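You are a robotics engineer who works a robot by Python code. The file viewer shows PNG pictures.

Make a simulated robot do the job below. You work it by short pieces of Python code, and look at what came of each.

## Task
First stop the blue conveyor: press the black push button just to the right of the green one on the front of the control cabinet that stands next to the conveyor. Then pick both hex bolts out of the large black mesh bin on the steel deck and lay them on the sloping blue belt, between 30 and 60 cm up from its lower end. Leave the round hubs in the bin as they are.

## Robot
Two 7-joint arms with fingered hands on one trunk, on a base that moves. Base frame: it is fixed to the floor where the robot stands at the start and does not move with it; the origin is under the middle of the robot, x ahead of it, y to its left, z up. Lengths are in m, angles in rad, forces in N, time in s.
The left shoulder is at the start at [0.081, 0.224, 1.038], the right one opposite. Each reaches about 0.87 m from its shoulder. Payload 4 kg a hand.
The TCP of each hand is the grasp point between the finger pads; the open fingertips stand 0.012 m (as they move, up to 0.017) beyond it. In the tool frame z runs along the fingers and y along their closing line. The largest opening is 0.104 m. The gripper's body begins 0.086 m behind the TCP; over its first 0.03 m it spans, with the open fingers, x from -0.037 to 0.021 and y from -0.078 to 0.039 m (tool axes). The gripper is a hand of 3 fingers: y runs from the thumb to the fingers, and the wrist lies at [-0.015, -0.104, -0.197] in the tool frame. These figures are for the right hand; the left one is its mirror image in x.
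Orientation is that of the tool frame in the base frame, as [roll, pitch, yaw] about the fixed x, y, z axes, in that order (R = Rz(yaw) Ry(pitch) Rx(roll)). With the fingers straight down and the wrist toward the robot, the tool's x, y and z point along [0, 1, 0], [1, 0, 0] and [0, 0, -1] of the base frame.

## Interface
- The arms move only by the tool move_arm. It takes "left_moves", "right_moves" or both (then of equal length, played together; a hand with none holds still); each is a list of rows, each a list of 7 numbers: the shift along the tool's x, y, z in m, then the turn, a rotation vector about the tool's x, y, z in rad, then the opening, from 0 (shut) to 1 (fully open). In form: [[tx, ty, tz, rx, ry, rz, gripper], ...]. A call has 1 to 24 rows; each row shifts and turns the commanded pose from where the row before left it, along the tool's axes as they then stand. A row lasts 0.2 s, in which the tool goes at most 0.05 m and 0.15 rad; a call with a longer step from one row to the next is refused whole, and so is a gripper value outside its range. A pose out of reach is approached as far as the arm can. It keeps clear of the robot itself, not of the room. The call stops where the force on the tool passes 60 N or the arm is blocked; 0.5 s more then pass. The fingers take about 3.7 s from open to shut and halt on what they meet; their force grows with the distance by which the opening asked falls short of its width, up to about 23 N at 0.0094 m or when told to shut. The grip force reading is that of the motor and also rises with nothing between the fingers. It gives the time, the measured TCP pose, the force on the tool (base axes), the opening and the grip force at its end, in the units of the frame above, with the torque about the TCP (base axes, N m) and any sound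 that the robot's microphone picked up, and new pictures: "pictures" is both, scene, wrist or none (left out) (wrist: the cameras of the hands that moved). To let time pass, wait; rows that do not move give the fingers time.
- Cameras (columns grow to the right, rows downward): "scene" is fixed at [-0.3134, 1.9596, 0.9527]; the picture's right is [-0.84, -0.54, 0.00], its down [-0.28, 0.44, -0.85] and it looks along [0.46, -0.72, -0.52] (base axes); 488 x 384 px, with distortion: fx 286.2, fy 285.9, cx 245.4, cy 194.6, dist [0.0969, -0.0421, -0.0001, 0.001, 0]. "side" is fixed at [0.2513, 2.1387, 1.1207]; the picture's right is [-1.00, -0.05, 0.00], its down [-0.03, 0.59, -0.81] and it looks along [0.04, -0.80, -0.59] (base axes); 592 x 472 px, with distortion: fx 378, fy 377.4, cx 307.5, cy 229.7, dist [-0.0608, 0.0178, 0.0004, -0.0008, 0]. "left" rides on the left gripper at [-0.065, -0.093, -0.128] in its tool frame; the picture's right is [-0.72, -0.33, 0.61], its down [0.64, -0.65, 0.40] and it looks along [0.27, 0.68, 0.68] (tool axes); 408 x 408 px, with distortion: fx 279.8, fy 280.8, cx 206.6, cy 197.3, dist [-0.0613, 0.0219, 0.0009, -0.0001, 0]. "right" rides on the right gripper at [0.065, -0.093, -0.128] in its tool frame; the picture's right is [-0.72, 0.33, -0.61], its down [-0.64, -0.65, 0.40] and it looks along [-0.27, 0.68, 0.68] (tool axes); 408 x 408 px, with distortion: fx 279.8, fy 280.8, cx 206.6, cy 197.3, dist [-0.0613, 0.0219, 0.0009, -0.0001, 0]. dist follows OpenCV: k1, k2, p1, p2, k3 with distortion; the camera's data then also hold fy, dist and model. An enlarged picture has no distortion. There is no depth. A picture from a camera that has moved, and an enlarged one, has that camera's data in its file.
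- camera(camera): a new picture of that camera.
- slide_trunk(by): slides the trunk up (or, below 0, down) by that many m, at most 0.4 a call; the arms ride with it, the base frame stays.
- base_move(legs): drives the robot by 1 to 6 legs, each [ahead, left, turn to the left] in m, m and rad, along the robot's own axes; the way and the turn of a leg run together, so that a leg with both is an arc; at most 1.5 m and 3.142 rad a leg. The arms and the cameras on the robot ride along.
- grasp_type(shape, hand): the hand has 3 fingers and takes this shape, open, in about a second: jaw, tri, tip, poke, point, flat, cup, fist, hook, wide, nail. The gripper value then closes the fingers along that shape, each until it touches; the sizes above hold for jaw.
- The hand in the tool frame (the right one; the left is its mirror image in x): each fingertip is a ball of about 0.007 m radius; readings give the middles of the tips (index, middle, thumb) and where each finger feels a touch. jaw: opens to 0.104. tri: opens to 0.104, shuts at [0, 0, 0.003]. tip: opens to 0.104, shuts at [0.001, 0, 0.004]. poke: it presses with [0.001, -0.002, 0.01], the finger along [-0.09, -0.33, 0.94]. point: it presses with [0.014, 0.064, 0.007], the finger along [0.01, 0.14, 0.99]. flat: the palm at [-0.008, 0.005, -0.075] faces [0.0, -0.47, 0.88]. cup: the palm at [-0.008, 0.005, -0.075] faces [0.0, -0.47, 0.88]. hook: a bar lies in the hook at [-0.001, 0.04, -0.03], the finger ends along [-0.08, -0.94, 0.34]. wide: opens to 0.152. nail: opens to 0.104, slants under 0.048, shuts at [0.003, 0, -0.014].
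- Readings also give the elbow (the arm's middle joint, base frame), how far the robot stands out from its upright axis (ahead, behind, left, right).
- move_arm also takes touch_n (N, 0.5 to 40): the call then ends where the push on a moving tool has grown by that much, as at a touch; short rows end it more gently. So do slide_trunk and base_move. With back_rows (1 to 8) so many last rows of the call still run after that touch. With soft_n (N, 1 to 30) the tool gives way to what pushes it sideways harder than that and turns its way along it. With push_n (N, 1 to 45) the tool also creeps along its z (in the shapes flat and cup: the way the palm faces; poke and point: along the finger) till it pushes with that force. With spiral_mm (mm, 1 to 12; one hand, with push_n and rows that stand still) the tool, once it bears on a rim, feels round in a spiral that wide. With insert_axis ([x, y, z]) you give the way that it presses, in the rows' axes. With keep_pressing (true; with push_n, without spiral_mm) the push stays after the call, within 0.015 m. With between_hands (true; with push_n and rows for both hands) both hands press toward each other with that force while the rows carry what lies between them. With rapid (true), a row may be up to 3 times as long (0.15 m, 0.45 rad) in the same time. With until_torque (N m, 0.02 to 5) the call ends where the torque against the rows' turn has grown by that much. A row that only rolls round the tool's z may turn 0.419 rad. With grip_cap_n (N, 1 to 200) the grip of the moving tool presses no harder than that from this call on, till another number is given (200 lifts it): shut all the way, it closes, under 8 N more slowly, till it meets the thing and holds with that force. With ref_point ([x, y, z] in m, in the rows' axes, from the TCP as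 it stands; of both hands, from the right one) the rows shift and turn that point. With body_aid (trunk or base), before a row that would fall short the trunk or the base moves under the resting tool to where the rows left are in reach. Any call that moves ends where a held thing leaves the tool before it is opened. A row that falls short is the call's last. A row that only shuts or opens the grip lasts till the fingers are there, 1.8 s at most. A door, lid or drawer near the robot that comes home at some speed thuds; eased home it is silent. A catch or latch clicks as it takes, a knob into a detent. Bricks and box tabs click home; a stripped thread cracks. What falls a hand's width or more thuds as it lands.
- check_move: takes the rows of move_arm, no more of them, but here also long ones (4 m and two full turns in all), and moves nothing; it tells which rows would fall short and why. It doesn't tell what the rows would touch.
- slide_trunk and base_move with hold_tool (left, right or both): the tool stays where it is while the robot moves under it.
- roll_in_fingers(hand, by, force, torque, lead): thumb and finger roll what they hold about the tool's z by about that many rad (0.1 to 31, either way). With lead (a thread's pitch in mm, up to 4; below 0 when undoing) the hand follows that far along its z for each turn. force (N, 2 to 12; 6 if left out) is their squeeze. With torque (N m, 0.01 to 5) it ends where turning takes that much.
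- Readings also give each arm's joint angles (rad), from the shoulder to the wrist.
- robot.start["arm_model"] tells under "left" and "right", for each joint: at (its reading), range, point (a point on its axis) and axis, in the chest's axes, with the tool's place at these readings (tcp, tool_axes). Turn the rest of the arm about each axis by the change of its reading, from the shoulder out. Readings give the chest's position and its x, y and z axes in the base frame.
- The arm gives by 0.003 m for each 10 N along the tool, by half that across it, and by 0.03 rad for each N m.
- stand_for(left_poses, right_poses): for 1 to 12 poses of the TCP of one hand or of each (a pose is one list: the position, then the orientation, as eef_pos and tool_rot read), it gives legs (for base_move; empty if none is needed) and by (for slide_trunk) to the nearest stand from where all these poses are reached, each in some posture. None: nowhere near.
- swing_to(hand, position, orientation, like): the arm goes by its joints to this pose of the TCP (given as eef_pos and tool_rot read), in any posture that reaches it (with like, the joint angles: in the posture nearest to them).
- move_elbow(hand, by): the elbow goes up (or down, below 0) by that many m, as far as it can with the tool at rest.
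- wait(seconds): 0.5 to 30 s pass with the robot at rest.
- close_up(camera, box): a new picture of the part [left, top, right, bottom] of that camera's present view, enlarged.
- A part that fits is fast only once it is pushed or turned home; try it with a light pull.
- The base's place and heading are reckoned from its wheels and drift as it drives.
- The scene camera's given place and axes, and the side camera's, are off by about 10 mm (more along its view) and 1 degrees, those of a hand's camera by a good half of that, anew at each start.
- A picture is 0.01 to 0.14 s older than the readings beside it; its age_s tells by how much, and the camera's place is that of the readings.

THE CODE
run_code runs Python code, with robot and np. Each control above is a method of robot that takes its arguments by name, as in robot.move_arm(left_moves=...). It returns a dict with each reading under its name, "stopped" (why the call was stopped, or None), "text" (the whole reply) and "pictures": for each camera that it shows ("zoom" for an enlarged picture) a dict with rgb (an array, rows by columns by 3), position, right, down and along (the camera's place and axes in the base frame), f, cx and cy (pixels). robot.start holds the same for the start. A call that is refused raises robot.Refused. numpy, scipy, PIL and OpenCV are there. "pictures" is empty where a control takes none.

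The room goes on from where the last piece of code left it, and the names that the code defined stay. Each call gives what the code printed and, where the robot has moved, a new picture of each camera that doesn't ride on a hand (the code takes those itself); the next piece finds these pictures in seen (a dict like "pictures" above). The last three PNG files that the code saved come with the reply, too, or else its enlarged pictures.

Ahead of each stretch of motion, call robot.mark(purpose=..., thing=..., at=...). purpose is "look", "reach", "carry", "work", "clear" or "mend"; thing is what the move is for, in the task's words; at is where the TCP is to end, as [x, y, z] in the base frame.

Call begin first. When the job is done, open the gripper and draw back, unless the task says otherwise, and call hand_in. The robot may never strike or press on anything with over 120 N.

Request:
begin()

```text
The code runs in /workdir/runs/start0.
t: 0.0
left_eef_pos: [0.5876, 0.1089, 0.5703]
left_tool_rot: [3.141, 0.001, 1.574]
left_force: [0.0, -0.4, 0.3]
left_moment: [-0.02, 0.0, -0.01]
left_grip_width: 0.1039
left_gripper_force: 0.1
left_shape: jaw
left_fingertips: [[-0.0064, 0.0582, 0.0028], [0.0108, 0.0593, 0.0041], [-0.0004, -0.059, 0.0023]]
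left_joint angles: [0.576, 0.574, -0.915, 1.545, 0.271, -1.082, 1.037]
left_elbow: [0.2678, 0.3588, 0.8127]
right_eef_pos: [0.5085, -0.3361, 0.548]
right_tool_rot: [3.139, -0.002, 1.571]
right_force: [-0.9, 1.2, 0.2]
right_moment: [0.0, 0.01, 0.01]
right_grip_width: 0.1039
right_gripper_force: 0.0
right_shape: jaw
right_fingertips: [[0.0058, 0.0577, 0.0031], [-0.0109, 0.0587, 0.0046], [-0.0003, -0.0591, 0.0022]]
right_joint angles: [0.098, 0.899, -0.511, 1.728, 0.443, -0.827, 0.66]
right_elbow: [0.1209, -0.4645, 0.8253]
trunk travel left (down, up): [-0.45, 0.49]
robot x, y, heading: [-0.0008, -0.0009, -0.0]
stands out: [0.664, 0.348, 0.429, 0.555]
chest position: [-0.0085, -0.0125, 1.0359]
chest axes: [[1.0, -0.0001, 0.0074], [0.0, 0.9999, 0.0118], [-0.0074, -0.0118, 0.9999]]
at 0 s; pictures: scene, side
```

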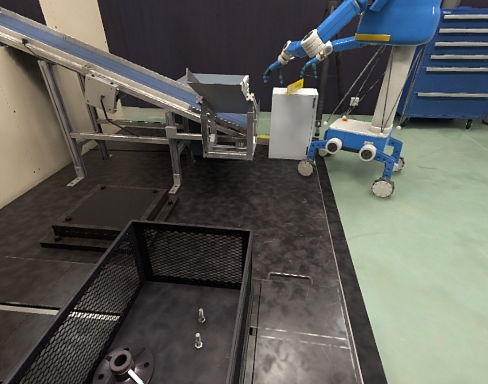

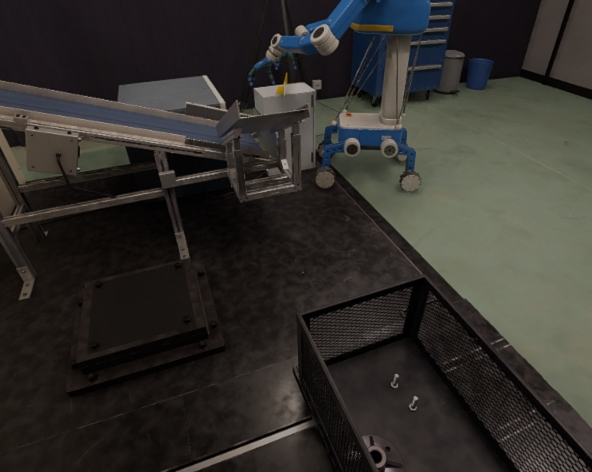

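```python
from PIL import Image
import json
print(robot.start.keys())
print(robot.start['arm_model'])
for k,v in robot.start['pictures'].items():
    print(k,{a:b for a,b in v.items() if a!='rgb'})
def save(p,name,scale=1):
    im=Image.fromarray(np.asarray(p['rgb']).astype(np.uint8))
    if scale!=1: im=im.resize((int(im.width*scale),int(im.height*scale)),Image.LANCZOS)
    im.save(name)
L=robot.camera(camera='left'); R=robot.camera(camera='right')
print(L['text'])
pl0=L['pictures']['left']; pr0=R['pictures']['right']
save(pl0,'l.png',2); save(pr0,'r.png',2)
save(robot.start['pictures']['side'],'s.png',2)
```

```text
dict_keys(['stopped', 'text', 't', 'left_eef_pos', 'left_tool_rot', 'left_force', 'left_moment', 'left_grip_width', 'left_gripper_force', 'left_shape', 'left_fingertips', 'left_joint angles', 'left_elbow', 'right_eef_pos', 'right_tool_rot', 'right_force', 'right_moment', 'right_grip_width', 'right_gripper_force', 'right_shape', 'right_fingertips', 'right_joint angles', 'right_elbow', 'trunk travel left (down, up)', 'robot x, y, heading', 'stands out', 'chest position', 'chest axes', 'pictures', 'arm_model'])
{'left': {'at': [0.57544, 0.57491, -0.91438, 1.54462, 0.27035, -1.08263, 1.03673], 'range': [[-1.15192, 2.96706], [-0.40143, 2.56563], [-2.56563, 2.56563], [0.03491, 2.51327], [-2.86234, 2.86234], [-2.00713, 2.00713], [-3.00197, 3.00197]], 'point': [[0.0776, 0.1672, -0.0039], [0.0889, 0.2362, -0.0017], [0.1386, 0.2833, -0.0689], [0.2737, 0.3697, -0.2282], [0.3544, 0.3071, -0.2588], [0.4941, 0.1415, -0.2793], [0.5266, 0.1405, -0.3236]], 'axis': [[-0.0021, -0.9588, -0.2842], [0.8428, -0.1547, 0.5155], [-0.5186, -0.4898, 0.7009], [-0.5798, -0.4011, -0.7093], [-0.6418, 0.7611, 0.0942], [-0.6928, -0.5226, -0.4969], [-0.5916, 0.0177, 0.8061]], 'slides': [False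, False, False, False, False, False, False], 'tcp': [0.596, 0.1219, -0.4775], 'tool_axes': [[-0.0023, 0.9997, -0.0237], [0.9999, 0.002, -0.0128], [-0.0127, -0.0237, -0.9996]]}, 'right': {'at': [0.09739, 0.89954, -0.51208, 1.72857, 0.44244, -0.82729, 0.65921], 'range': [[-1.15192, 2.96706], [-0.40143, 2.56563], [-2.56563, 2.56563], [0.03491, 2.51327], [-2.86234, 2.86234], [-2.00713, 2.00713], [-3.00197, 3.00197]], 'point': [[0.0776, -0.1428, -0.0003], [0.0796, -0.2128, 0.0006], [0.0869, -0.2885, -0.0579], [0.1306, -0.4555, -0.2038], [0.2261, -0.4316, -0.245], [0.4152, -0.3344, -0.2912], [0.4477, -0.3354, -0.3356]], 'axis': [[0.0023, -0.9518, 0.3068], [-0.9959, -0.0298, -0.0851], [0.0757, -0.7892, -0.6095], [0.4452, -0.5202, 0.7288], [0.8692, 0.4465, -0.2123], [0.4944, -0.7818, 0.3799], [0.5911, -0.0181, -0.8064]], 'slides': [False, False, False, False, False, False, False], 'tcp': [0.517, -0.3238, -0.4901], 'tool_axes': [[-0.0005, 0.9997, -0.0228], [0.9999, 0.0002, -0.0134], [-0.0133, -0.0228, -0.9997]]}}
scene {'position': array([-0.3134,  1.9596,  0.9527]), 'right': array([-0.8436, -0.537 ,  0.    ]), 'down': array([-0.2815,  0.4422, -0.8516]), 'along': array([ 0.4573, -0.7184, -0.5242]), 'f': 286.2, 'cx': 245.4, 'cy': 194.6, 'fy': 285.9, 'dist': array([ 0.0969, -0.0421, -0.0001,  0.001 ,  0.    ]), 'model': 'radial', 'age_s': 0.102}
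right {'position': array([ 0.4157, -0.2728,  0.6769]), 'right': array([ 0.3241, -0.7193,  0.6145]), 'down': array([-0.6528, -0.6402, -0.405 ]), 'along': array([ 0.6847, -0.2699, -0.677 ]), 'f': 279.8, 'cx': 206.6, 'cy': 197.3, 'fy': 280.8, 'dist': array([-0.0613,  0.0219,  0.0009, -0.0001,  0.    ]), 'model': 'radial', 'age_s': 0.117}
left {'position': array([0.495 , 0.0444, 0.7   ]), 'right': array([-0.3234, -0.7208, -0.6131]), 'down': array([-0.6534,  0.6387, -0.4061]), 'along': array([ 0.6844,  0.2693, -0.6775]), 'f': 279.8, 'cx': 206.6, 'cy': 197.3, 'fy': 280.8, 'dist': array([-0.0613,  0.0219,  0.0009, -0.0001,  0.    ]), 'model': 'radial', 'age_s': 0.126}
side {'position': array([0.2513, 2.1387, 1.1207]), 'right': array([-0.9986, -0.0528,  0.    ]), 'down': array([-0.0313,  0.5924, -0.805 ]), 'along': array([ 0.0425, -0.8039, -0.5932]), 'f': 378.0, 'cx': 307.5, 'cy': 229.7, 'fy': 377.4, 'dist': array([-0.0608,  0.0178,  0.0004, -0.0008,  0.    ]), 'model': 'radial', 'age_s': 0.111}
taken
at 0 s; pictures: l.png, r.png, s.png
```

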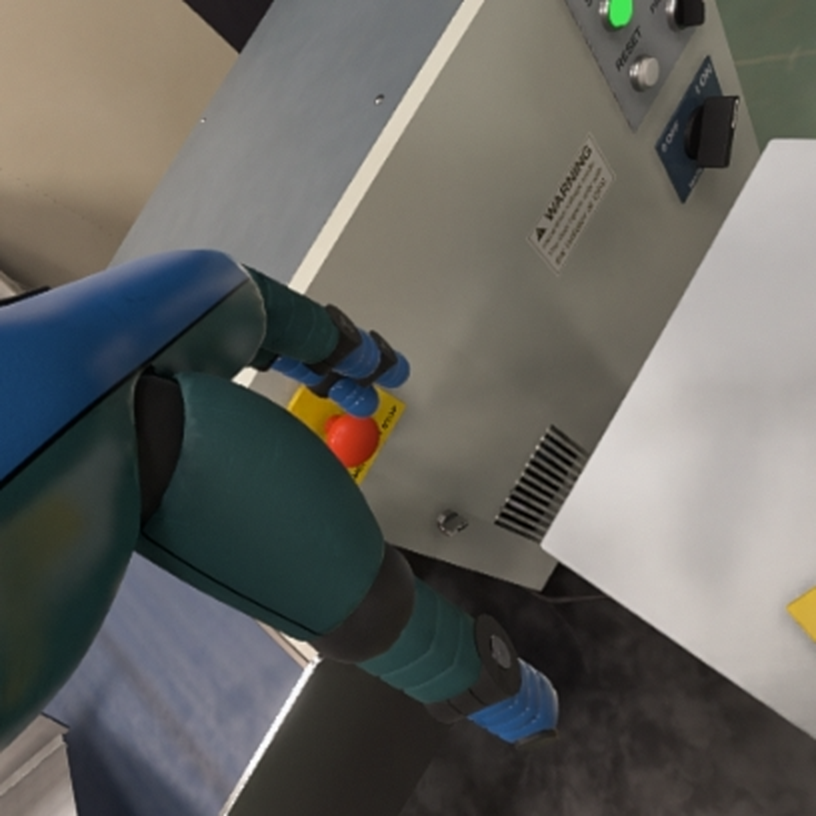

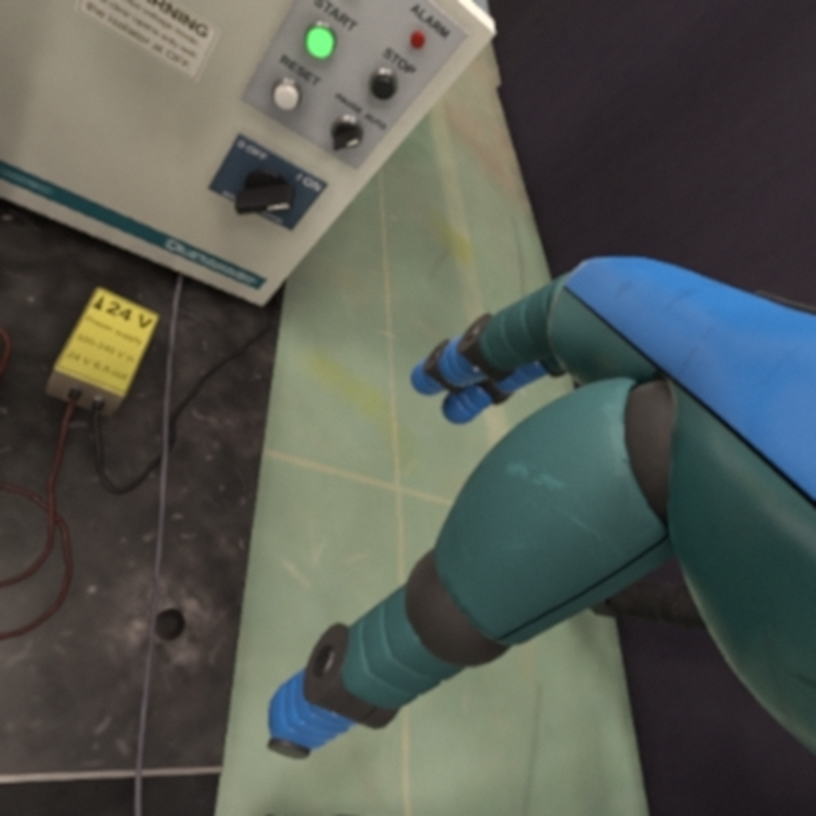

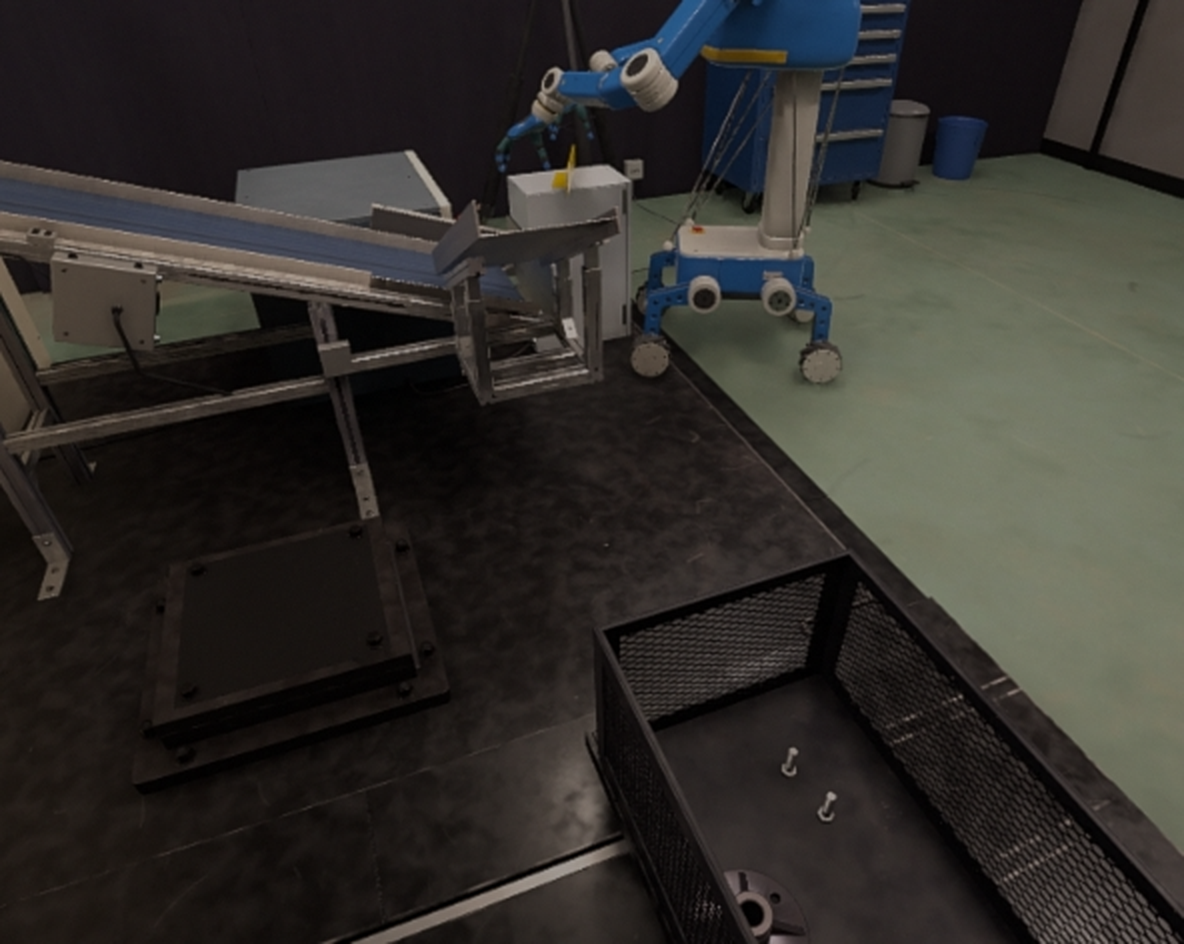

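```python
import cv2
from scipy.spatial.transform import Rotation as Rot
def ray(p,u,v):
    f=p['f']; fy=p.get('fy',f)
    d=p.get('dist',None)
    if d is not None:
        K=np.array([[f,0,p['cx']],[0,fy,p['cy']],[0,0,1.]])
        x,y=cv2.undistortPoints(np.array([[[u,v]]],float),K,np.asarray(d,float))[0,0]
    else:
        x=(u-p['cx'])/f;y=(v-p['cy'])/fy
    r=np.asarray(p['right'])*x+np.asarray(p['down'])*y+np.asarray(p['along'])
    return np.asarray(p['position'],float), r/np.linalg.norm(r)
def proj(p,X):
    X=np.asarray(X,float)-np.asarray(p['position'])
    c=np.array([X@np.asarray(p['right']),X@np.asarray(p['down']),X@np.asarray(p['along'])])
    f=p['f']; fy=p.get('fy',f)
    K=np.array([[f,0,p['cx']],[0,fy,p['cy']],[0,0,1.]])
    d=p.get('dist',None); d=np.zeros(5) if d is None else np.asarray(d,float)
    return cv2.projectPoints(c.reshape(1,1,3),np.zeros(3),np.zeros(3),K,d)[0].ravel()
def tri(*obs):
    A=np.zeros((3,3));b=np.zeros(3);rs=[]
    for p,u,v in obs:
        o,r=ray(p,u,v);M=np.eye(3)-np.outer(r,r);A+=M;b+=M@o;rs.append((o,M))
    X=np.linalg.solve(A,b)
    return X,[round(float(np.linalg.norm(M@(X-o))),4) for o,M in rs]
def onz(p,u,v,z):
    o,r=ray(p,u,v);return o+r*(z-o[2])/r[2]
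def zoom(cam,box,name=None):
    r=robot.close_up(camera=cam,box=list(box));p=r['pictures']['zoom']
    if name: save(p,name)
    return p
np.set_printoptions(precision=4,suppress=True,linewidth=160)
zr=zoom('right',[110,0,250,140],'a.png')
zl=zoom('left',[268,0,408,140],'b.png')
print({a:b for a,b in zr.items() if a!='rgb'},zr['rgb'].shape)
zs=zoom('scene',[170,30,340,200],'c.png')
```

```text
{'position': array([ 0.4157, -0.2728,  0.6769]), 'right': array([ 0.3241, -0.7193,  0.6145]), 'down': array([-0.6528, -0.6402, -0.405 ]), 'along': array([ 0.6847, -0.2699, -0.677 ]), 'f': 782.2, 'cx': 281.0, 'cy': 568.1, 'age_s': 0.117} (408, 408, 3)
at 0 s; pictures: a.png, b.png, c.png
```

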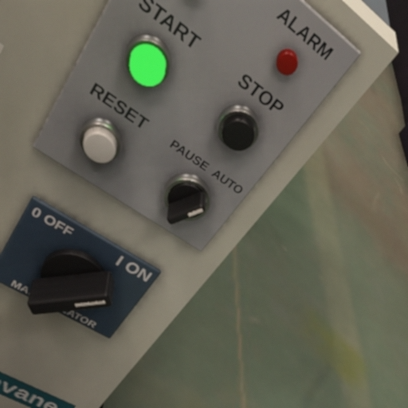

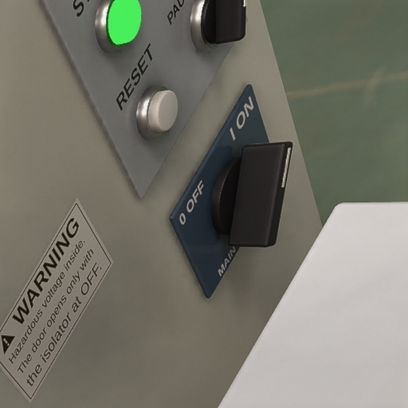

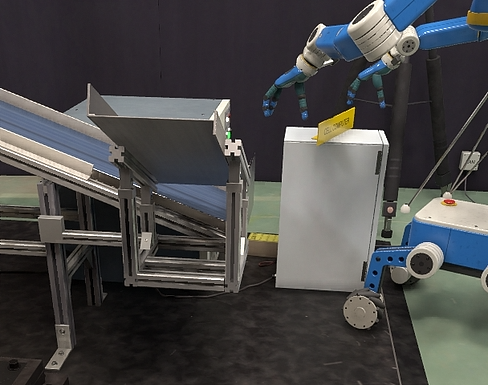

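```python
pts={'green':((147,65),(126,17)),'reset':((99.5,144.5),(164,110)),'panel_bl':((34,146),(140,199)),'iso_tl':((35,196),(168,216)),'iso_tr':((161,268),(249,83)),
}
P={}
for k,(a,b) in pts.items():
    X,e=tri((zr,*a),(zl,*b));P[k]=X;print(k,X,e)
z1=zoom('right',[20,0,130,110]);save(z1,'a.png',2)
z2=zoom('left',[240,45,340,145]);save(z2,'b.png',2)
z3=zoom('side',[180,50,380,210]);save(z3,'c.png',2)
```

```text
green [ 0.9185 -0.1475  0.4344] [0.0069, 0.0069]
reset [ 0.9176 -0.1478  0.3721] [0.0069, 0.0069]
panel_bl [ 0.9143 -0.1137  0.3369] [0.0068, 0.0068]
iso_tl [ 0.9213 -0.1278  0.3027] [0.0075, 0.0075]
iso_tr [ 0.9587 -0.2216  0.3082] [0.0075, 0.0075]
at 0 s; pictures: a.png, b.png, c.png
```

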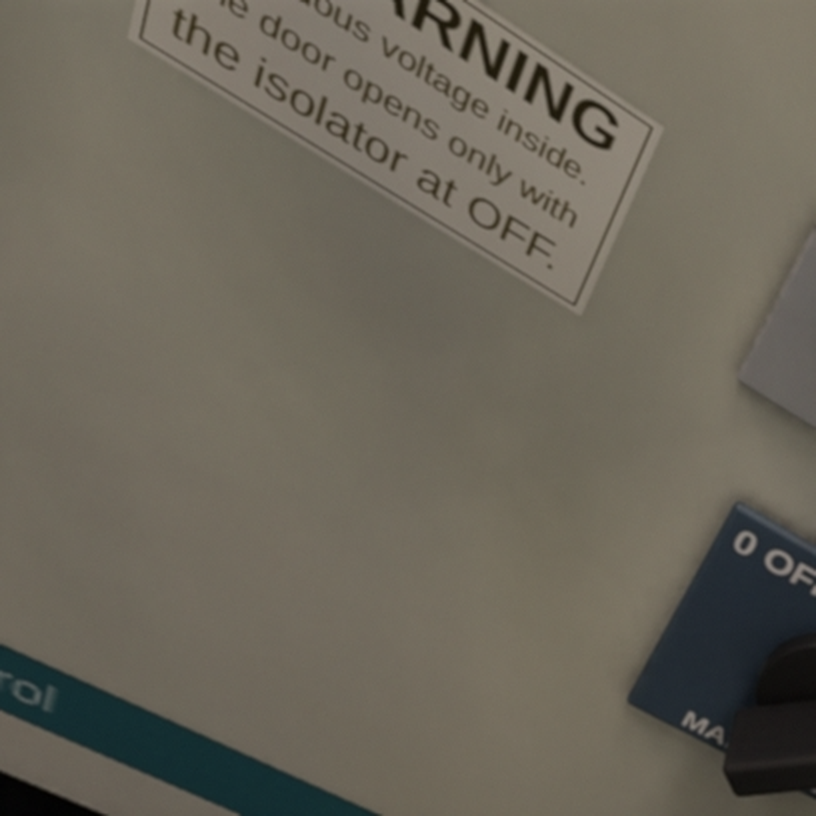

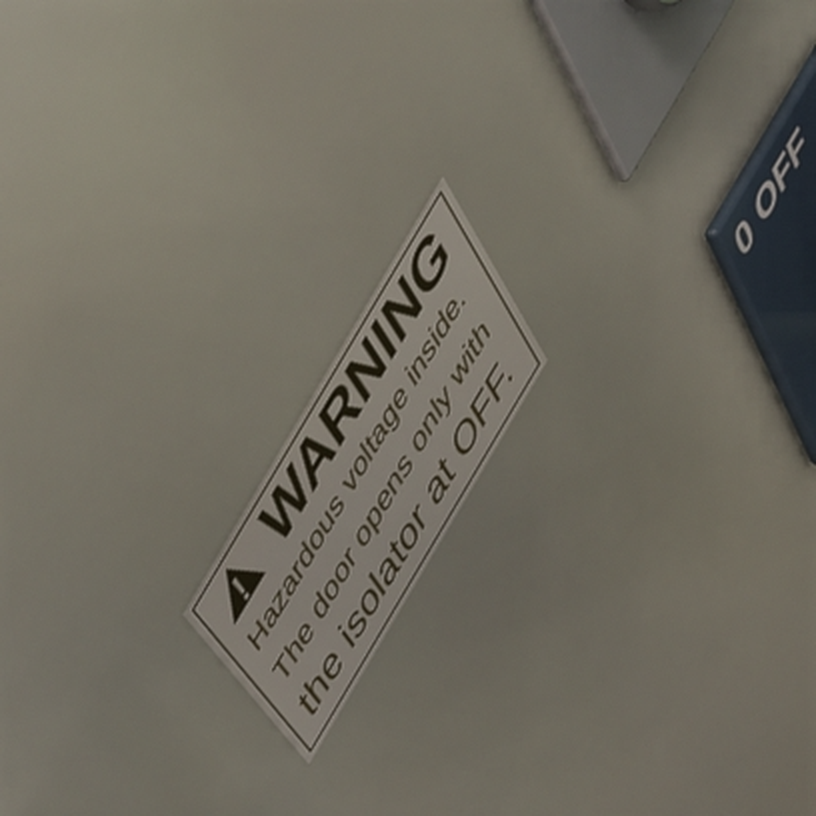

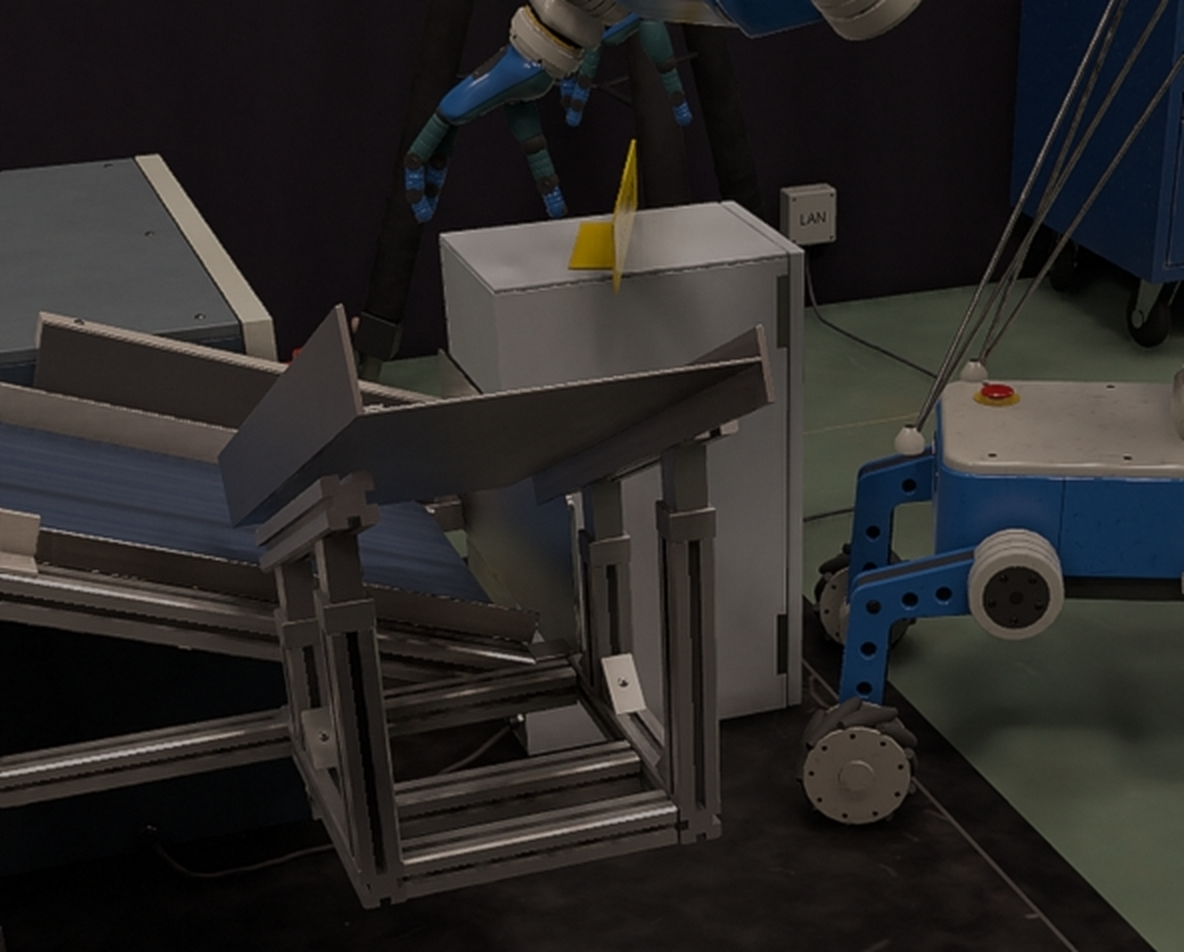

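```python
for k,(a,b) in {'w_tr':((663,126),(443,177)),'w_br':((582,314),(547,362)),'w_bl':((128,39),(309,763)),'p_bl':((739,378),(624,182)),'iso_tl':((738,502),(706,235))}.items():
    X,e=tri((z1,a[0]/2,a[1]/2),(z2,b[0]/2,b[1]/2));P[k]=X;print(k,X,e)
S=robot.camera(camera='scene')['pictures']['scene']; D=robot.camera(camera='side')['pictures']['side']
def bright(p,name,scale=2,g=0.6):
    a=(255*(np.asarray(p['rgb'])/255.)**g).astype(np.uint8)
    save({'rgb':a},name,scale)
bright(S,'a.png',3,0.7)
bright(D,'b.png',2.5,0.6)
```

```text
w_tr [ 0.8989 -0.0767  0.3844] [0.0063, 0.0063]
w_br [ 0.8985 -0.0773  0.3267] [0.0062, 0.0062]
w_bl [0.8541 0.0195 0.3257] [0.0062, 0.0062]
p_bl [ 0.9141 -0.1138  0.3367] [0.0066, 0.0066]
iso_tl [ 0.9197 -0.1273  0.3024] [0.0071, 0.0071]
at 0 s; pictures: a.png, b.png
```

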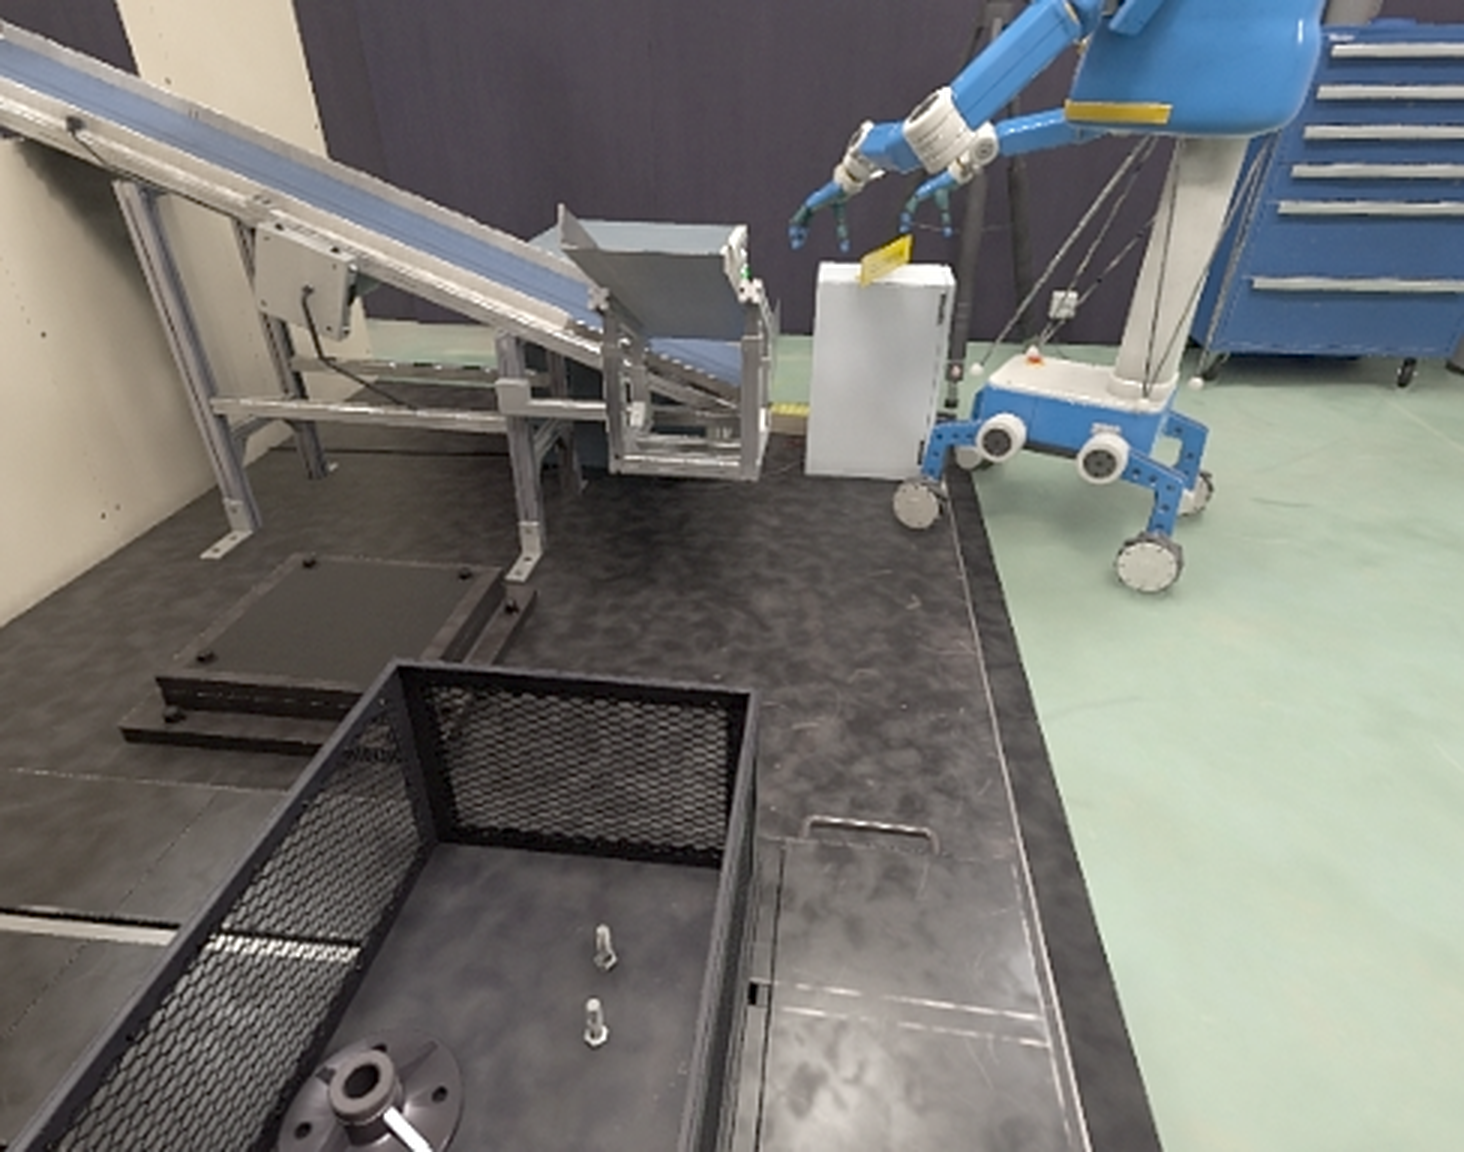

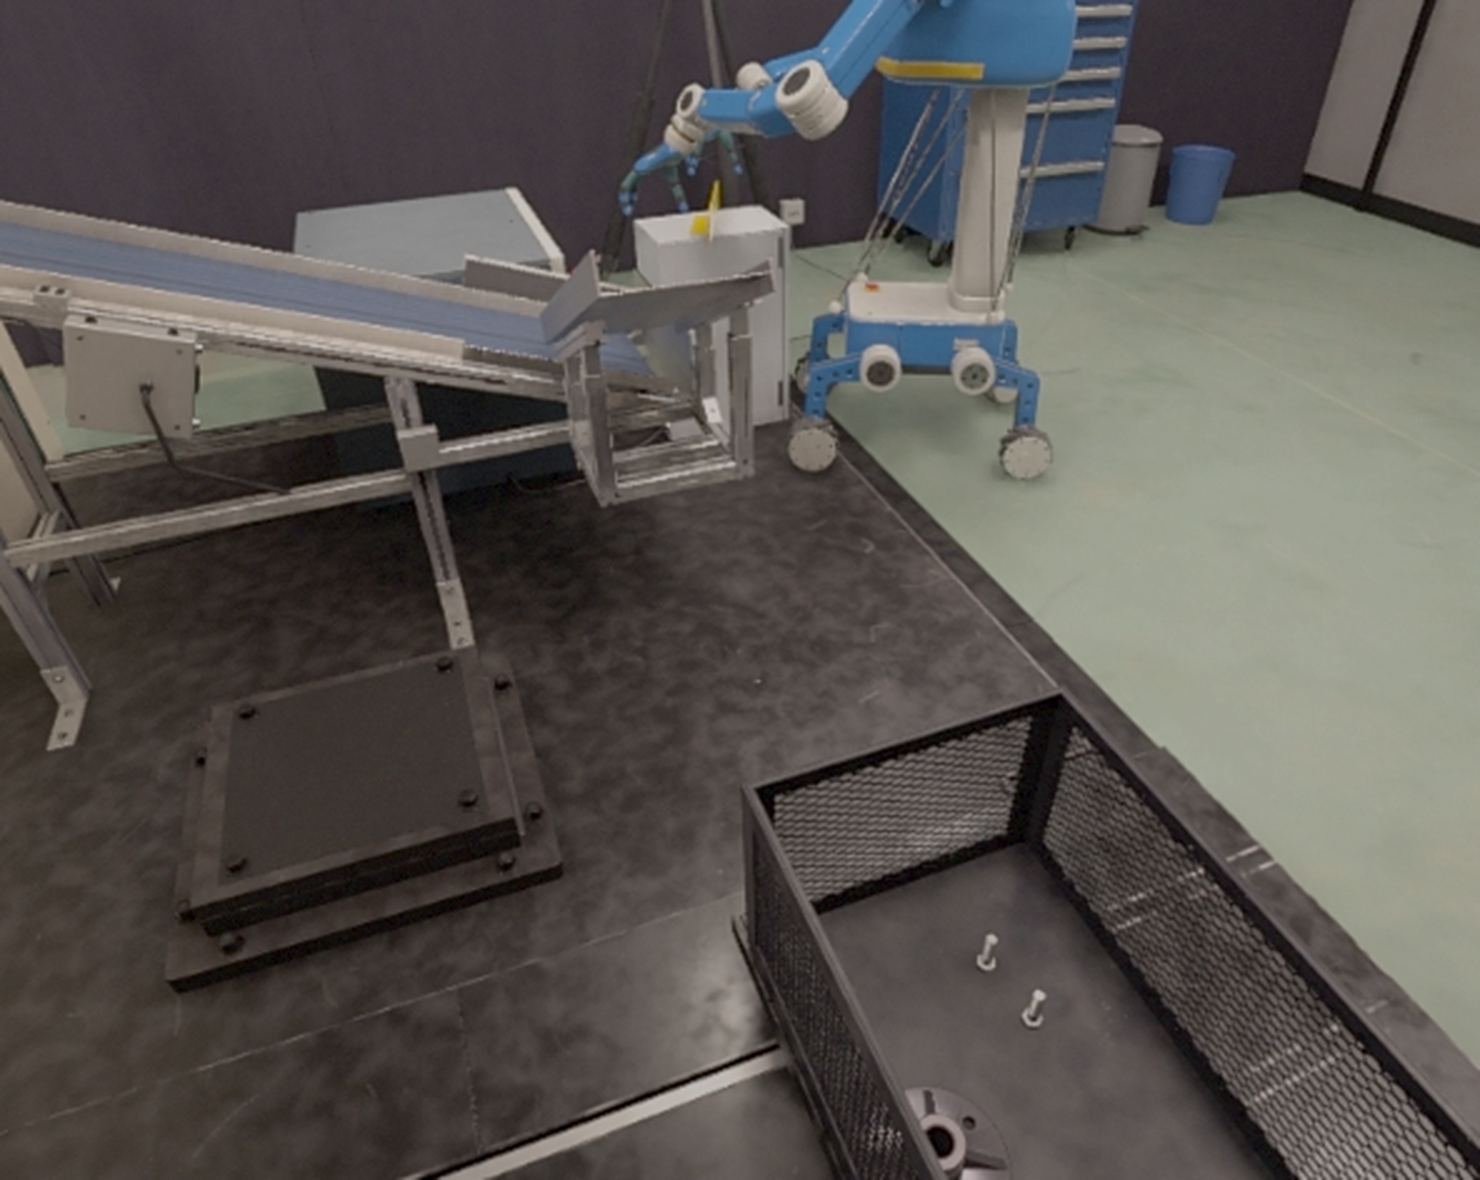

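```python
zb1=zoom('scene',[160,295,240,358]);bright(zb1,'a.png',2,0.7)
zb2=zoom('side',[355,355,455,435]);bright(zb2,'b.png',2,0.7)
print(zb1['rgb'].shape,zb2['rgb'].shape)
```

```text
(385, 488, 3) (476, 592, 3)
at 0 s; pictures: a.png, b.png
```

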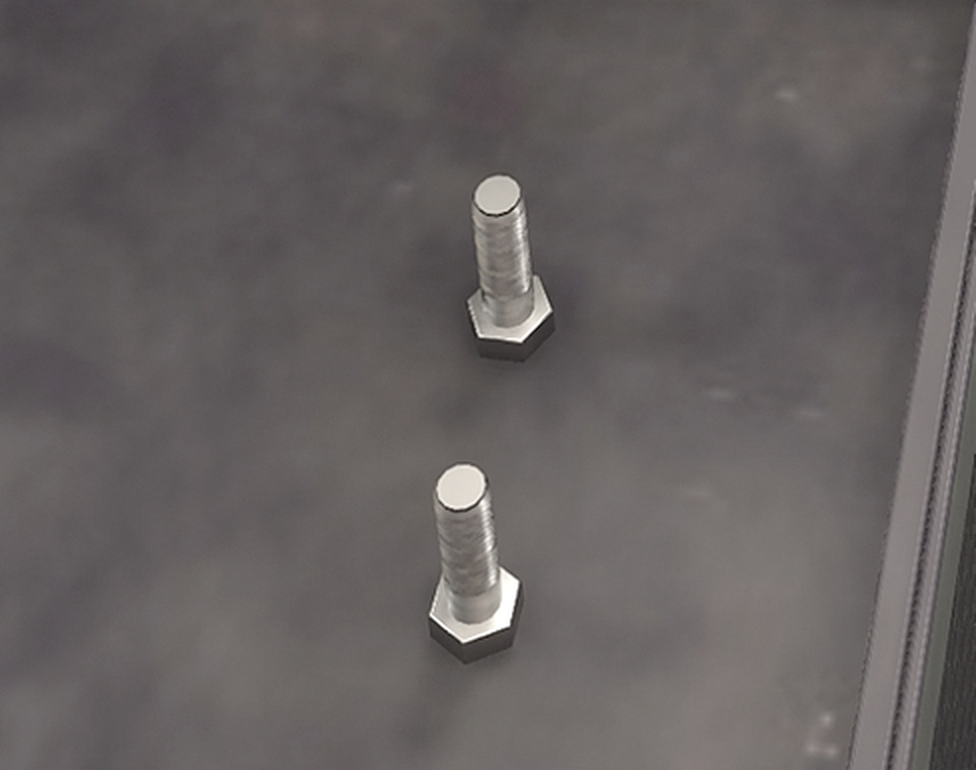

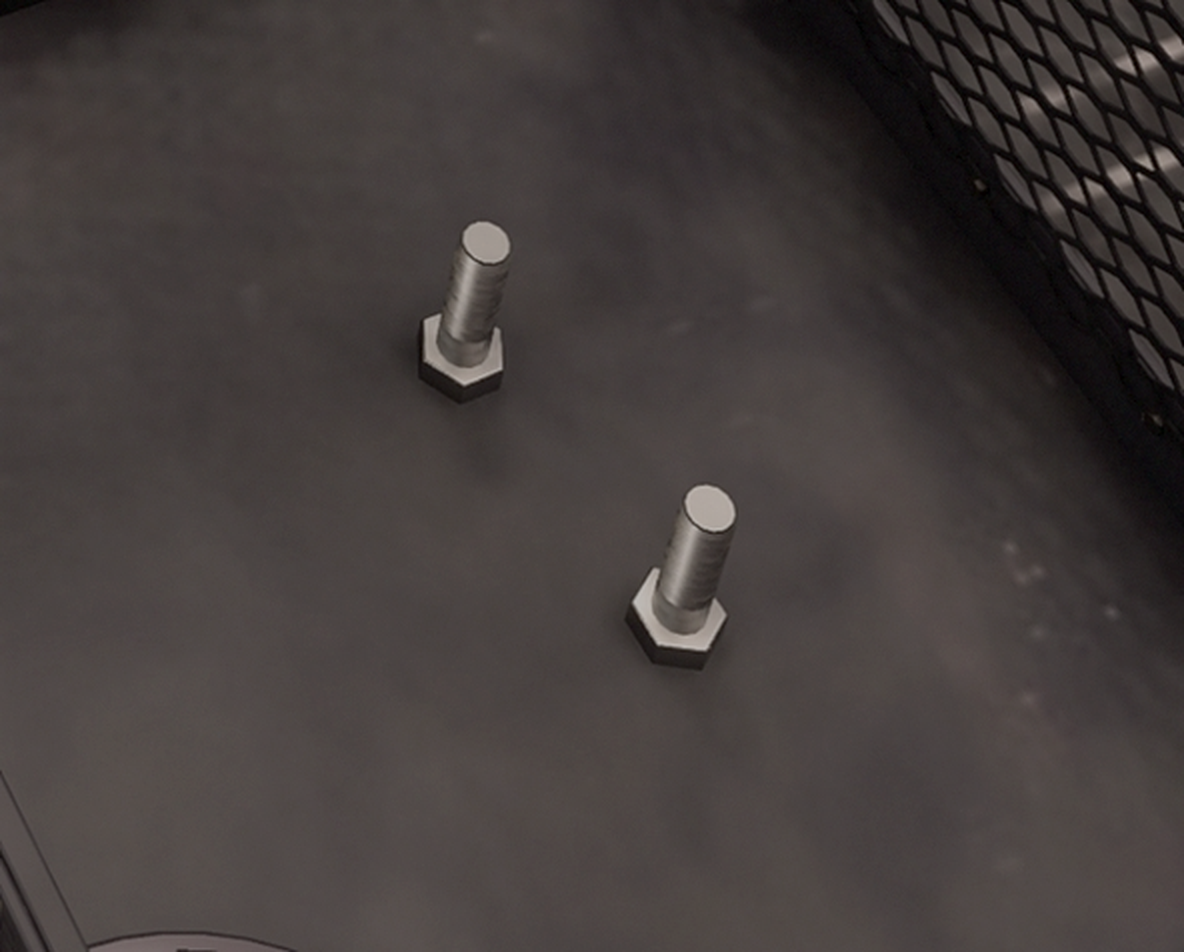

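```python
OBS={}
def add(k,*o):
    OBS[k]=o;X,e=tri(*o);P[k]=X;print(k,X,e)
add('b1top',(zb1,497/2,194/2),(zb2,486/2,243/2))
add('b2top',(zb1,461/2,487/2),(zb2,710/2,508/2))
add('b1head',(zb1,510/2,308/2),(zb2,463/2,347/2))
add('b2head',(zb1,475/2,603/2),(zb2,679/2,610/2))
def sd(k,a,b): add(k,(S,(a[0]+.5)/3-.5,(a[1]+.5)/3-.5),(D,(b[0]+.5)/2.5-.5,(b[1]+.5)/2.5-.5))
sd('bin_far_l',(394,660),(745,785))
sd('bin_far_r',(758,689),(1062,693))
sd('plate_bolt1',(308,561),(247,710))
sd('plate_bolt2',(465,572),(444,662))
sd('plate_bolt3',(206,655),(235,861))
sd('plate_c',(120,727),(167,980))
sd('foot1',(515,578),(461,645))
sd('foot2',(209,555),(59,746))
sd('wheelFL',(916,505),(812,448))
sd('wheelRL',(1146,566),(1026,456))
sd('hop_bl',(612,472),(605,505))
sd('hop_br',(757,480),(751,474))
sd('hop_tl',(561,204),(593,251))
sd('estop',(1034,357),(872,286))
sd('box_gland',(307,291),(146,387))
sd('box_tl',(818,281),(657,243))
sd('lthumb',(844,247),(683,207))
```

```text
b1top [0.0583 1.5984 0.2786] [0.0014, 0.0014]
b2top [0.0202 1.6555 0.2774] [0.0012, 0.0012]
b1head [0.0579 1.5991 0.2396] [0.0014, 0.0014]
b2head [0.0201 1.6562 0.2382] [0.0013, 0.0013]
bin_far_l [0.3025 1.581  0.4737] [0.0026, 0.0026]
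bin_far_r [-0.0042  1.4398  0.4706] [0.0006, 0.0006]
plate_bolt1 [1.039  1.2377 0.1845] [0.0042, 0.0042]
plate_bolt2 [0.797  1.1076 0.1735] [0.0034, 0.0034]
plate_bolt3 [0.9368 1.4787 0.1704] [0.0044, 0.0044]
plate_c [0.9887 1.5961 0.094 ] [0.0055, 0.0055]
foot1 [0.8356 0.9643 0.0788] [0.0064, 0.0064]
foot2 [1.3589 1.2488 0.1022] [0.003, 0.003]
wheelFL [0.2553 0.3513 0.1364] [0.0059, 0.0059]
wheelRL [-0.2001  0.3571  0.1328] [0.0078, 0.0078]
hop_bl [0.5567 0.972  0.374 ] [0.0041, 0.0041]
hop_br [0.3485 0.8573 0.3665] [0.0038, 0.0038]
hop_tl [0.5075 1.08   0.7861] [0.0016, 0.0016]
estop [0.1345 0.0907 0.4032] [0.0054, 0.0054]
box_gland [1.1435 1.0445 0.5909] [0.0024, 0.0024]
box_tl [0.581  0.2278 0.5329] [0.0046, 0.0046]
lthumb [0.524  0.2295 0.6059] [0.0041, 0.0041]
at 0 s; pictures: none, as the robot has not moved
```

```python
zf1=zoom('scene',[255,45,335,108]);bright(zf1,'a.png',2.5,0.7)
zf2=zoom('side',[235,35,333,113]);bright(zf2,'b.png',2,0.7)
st=robot.start
def pose(r,h): return np.array(r[h+'_eef_pos'],float),Rot.from_euler('xyz',r[h+'_tool_rot']).as_matrix()
for h in('left','right'):
    p,Rm=pose(st,h)
    for t in st[h+'_fingertips']:
        X=p+Rm@np.array(t);print(h,X,proj(zf1,X)*2.5,proj(zf2,X)*2)
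```

```text
left [0.6458 0.1027 0.5675] [277.9787 562.2243] [228.9926 600.4105]
left [0.6469 0.1199 0.5662] [257.5235 571.5068] [220.3286 614.3012]
left [0.5286 0.1083 0.568 ] [512.5722 591.7473] [489.3451 606.8501]
right [ 0.5662 -0.3303  0.5451] [812.3643 485.3149] [522.1759 417.3814]
right [ 0.5672 -0.347   0.5435] [822.6172 483.3465] [524.0793 412.6713]
right [ 0.4494 -0.3364  0.5456] [1037.9016  504.8809] [744.6514 416.22  ]
at 0 s; pictures: a.png, b.png
```

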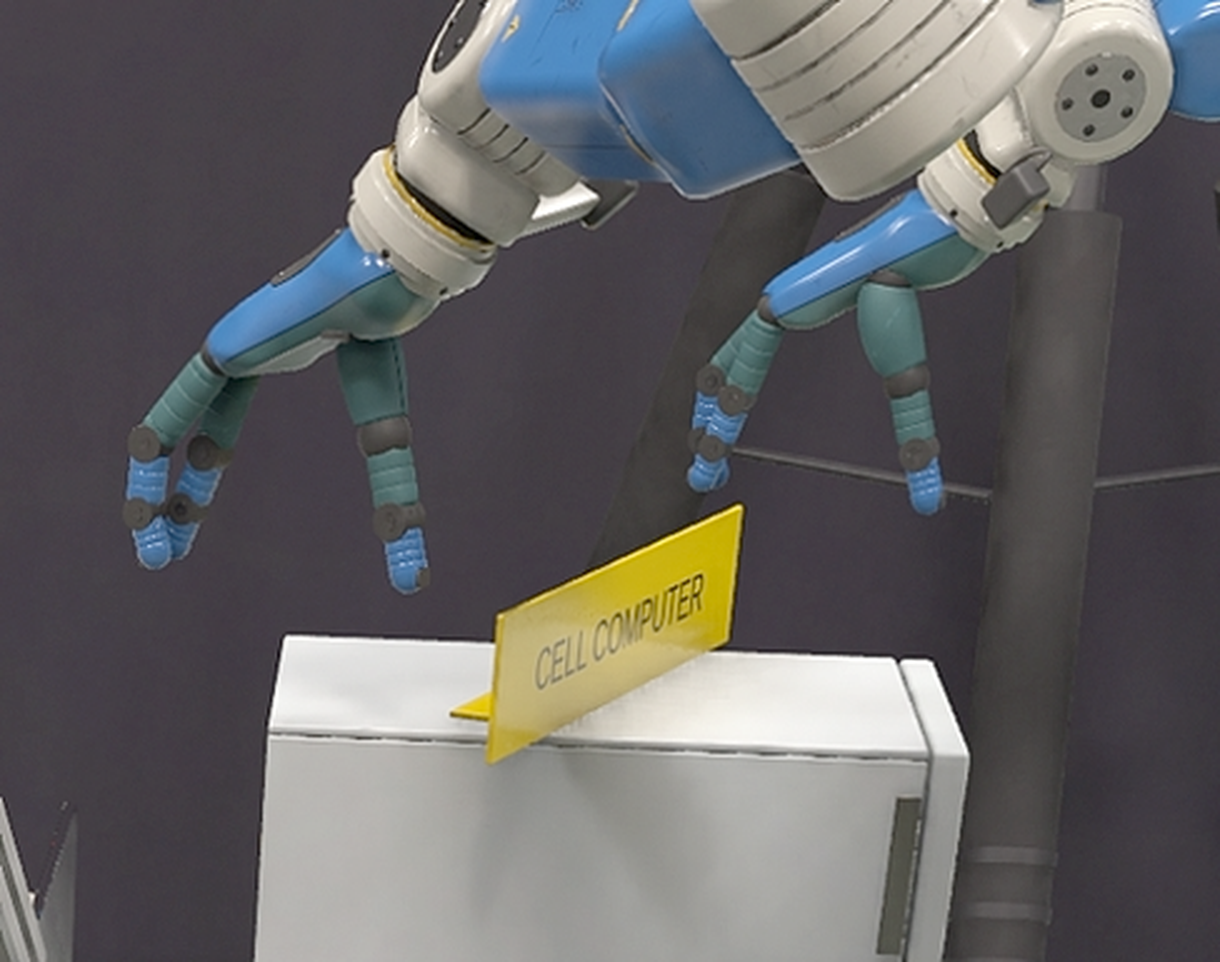

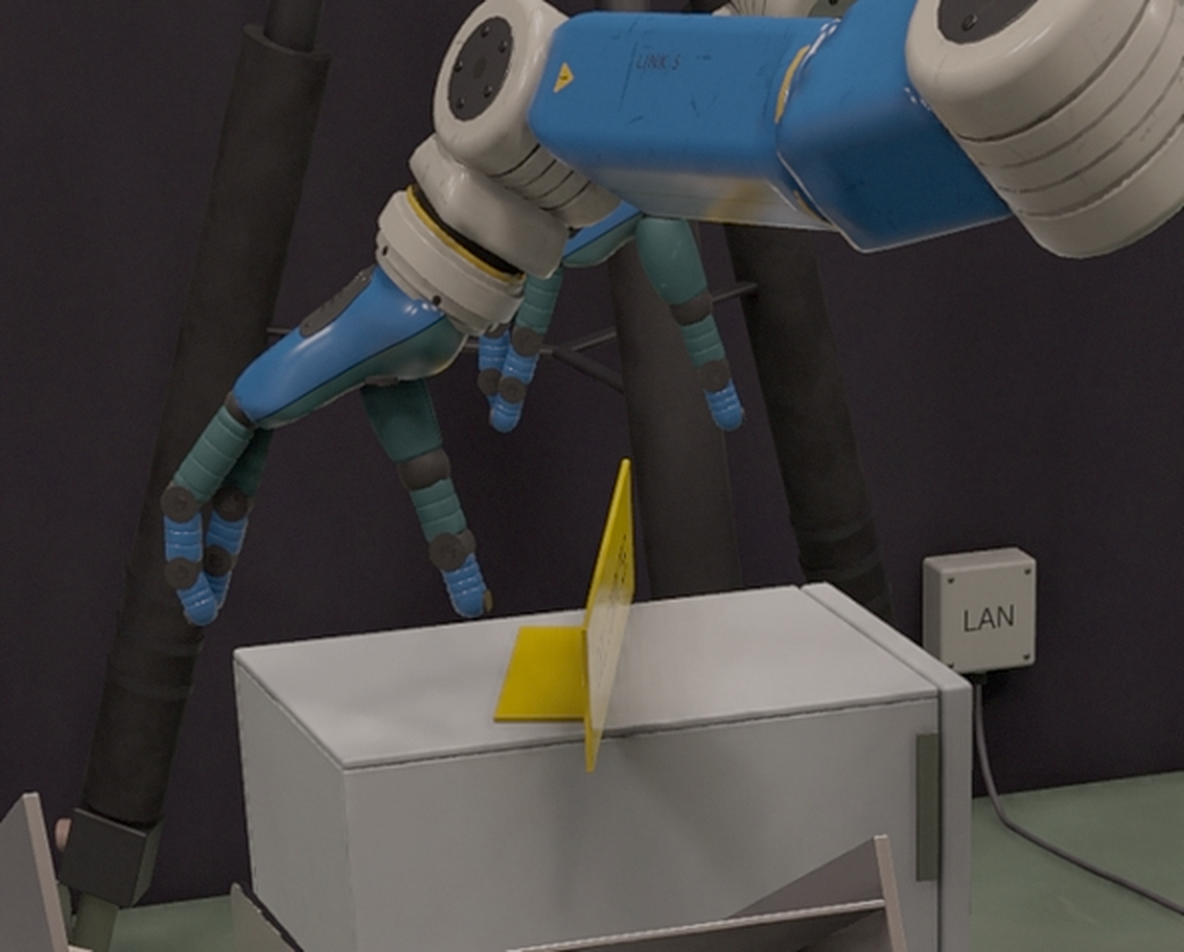

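```python
zc1=zoom('scene',[110,180,270,306]);bright(zc1,'a.png',2.5,0.55)
zc2=zoom('side',[280,260,450,396]);bright(zc2,'b.png',2,0.5)
```

```text
at 0 s; pictures: a.png, b.png
```

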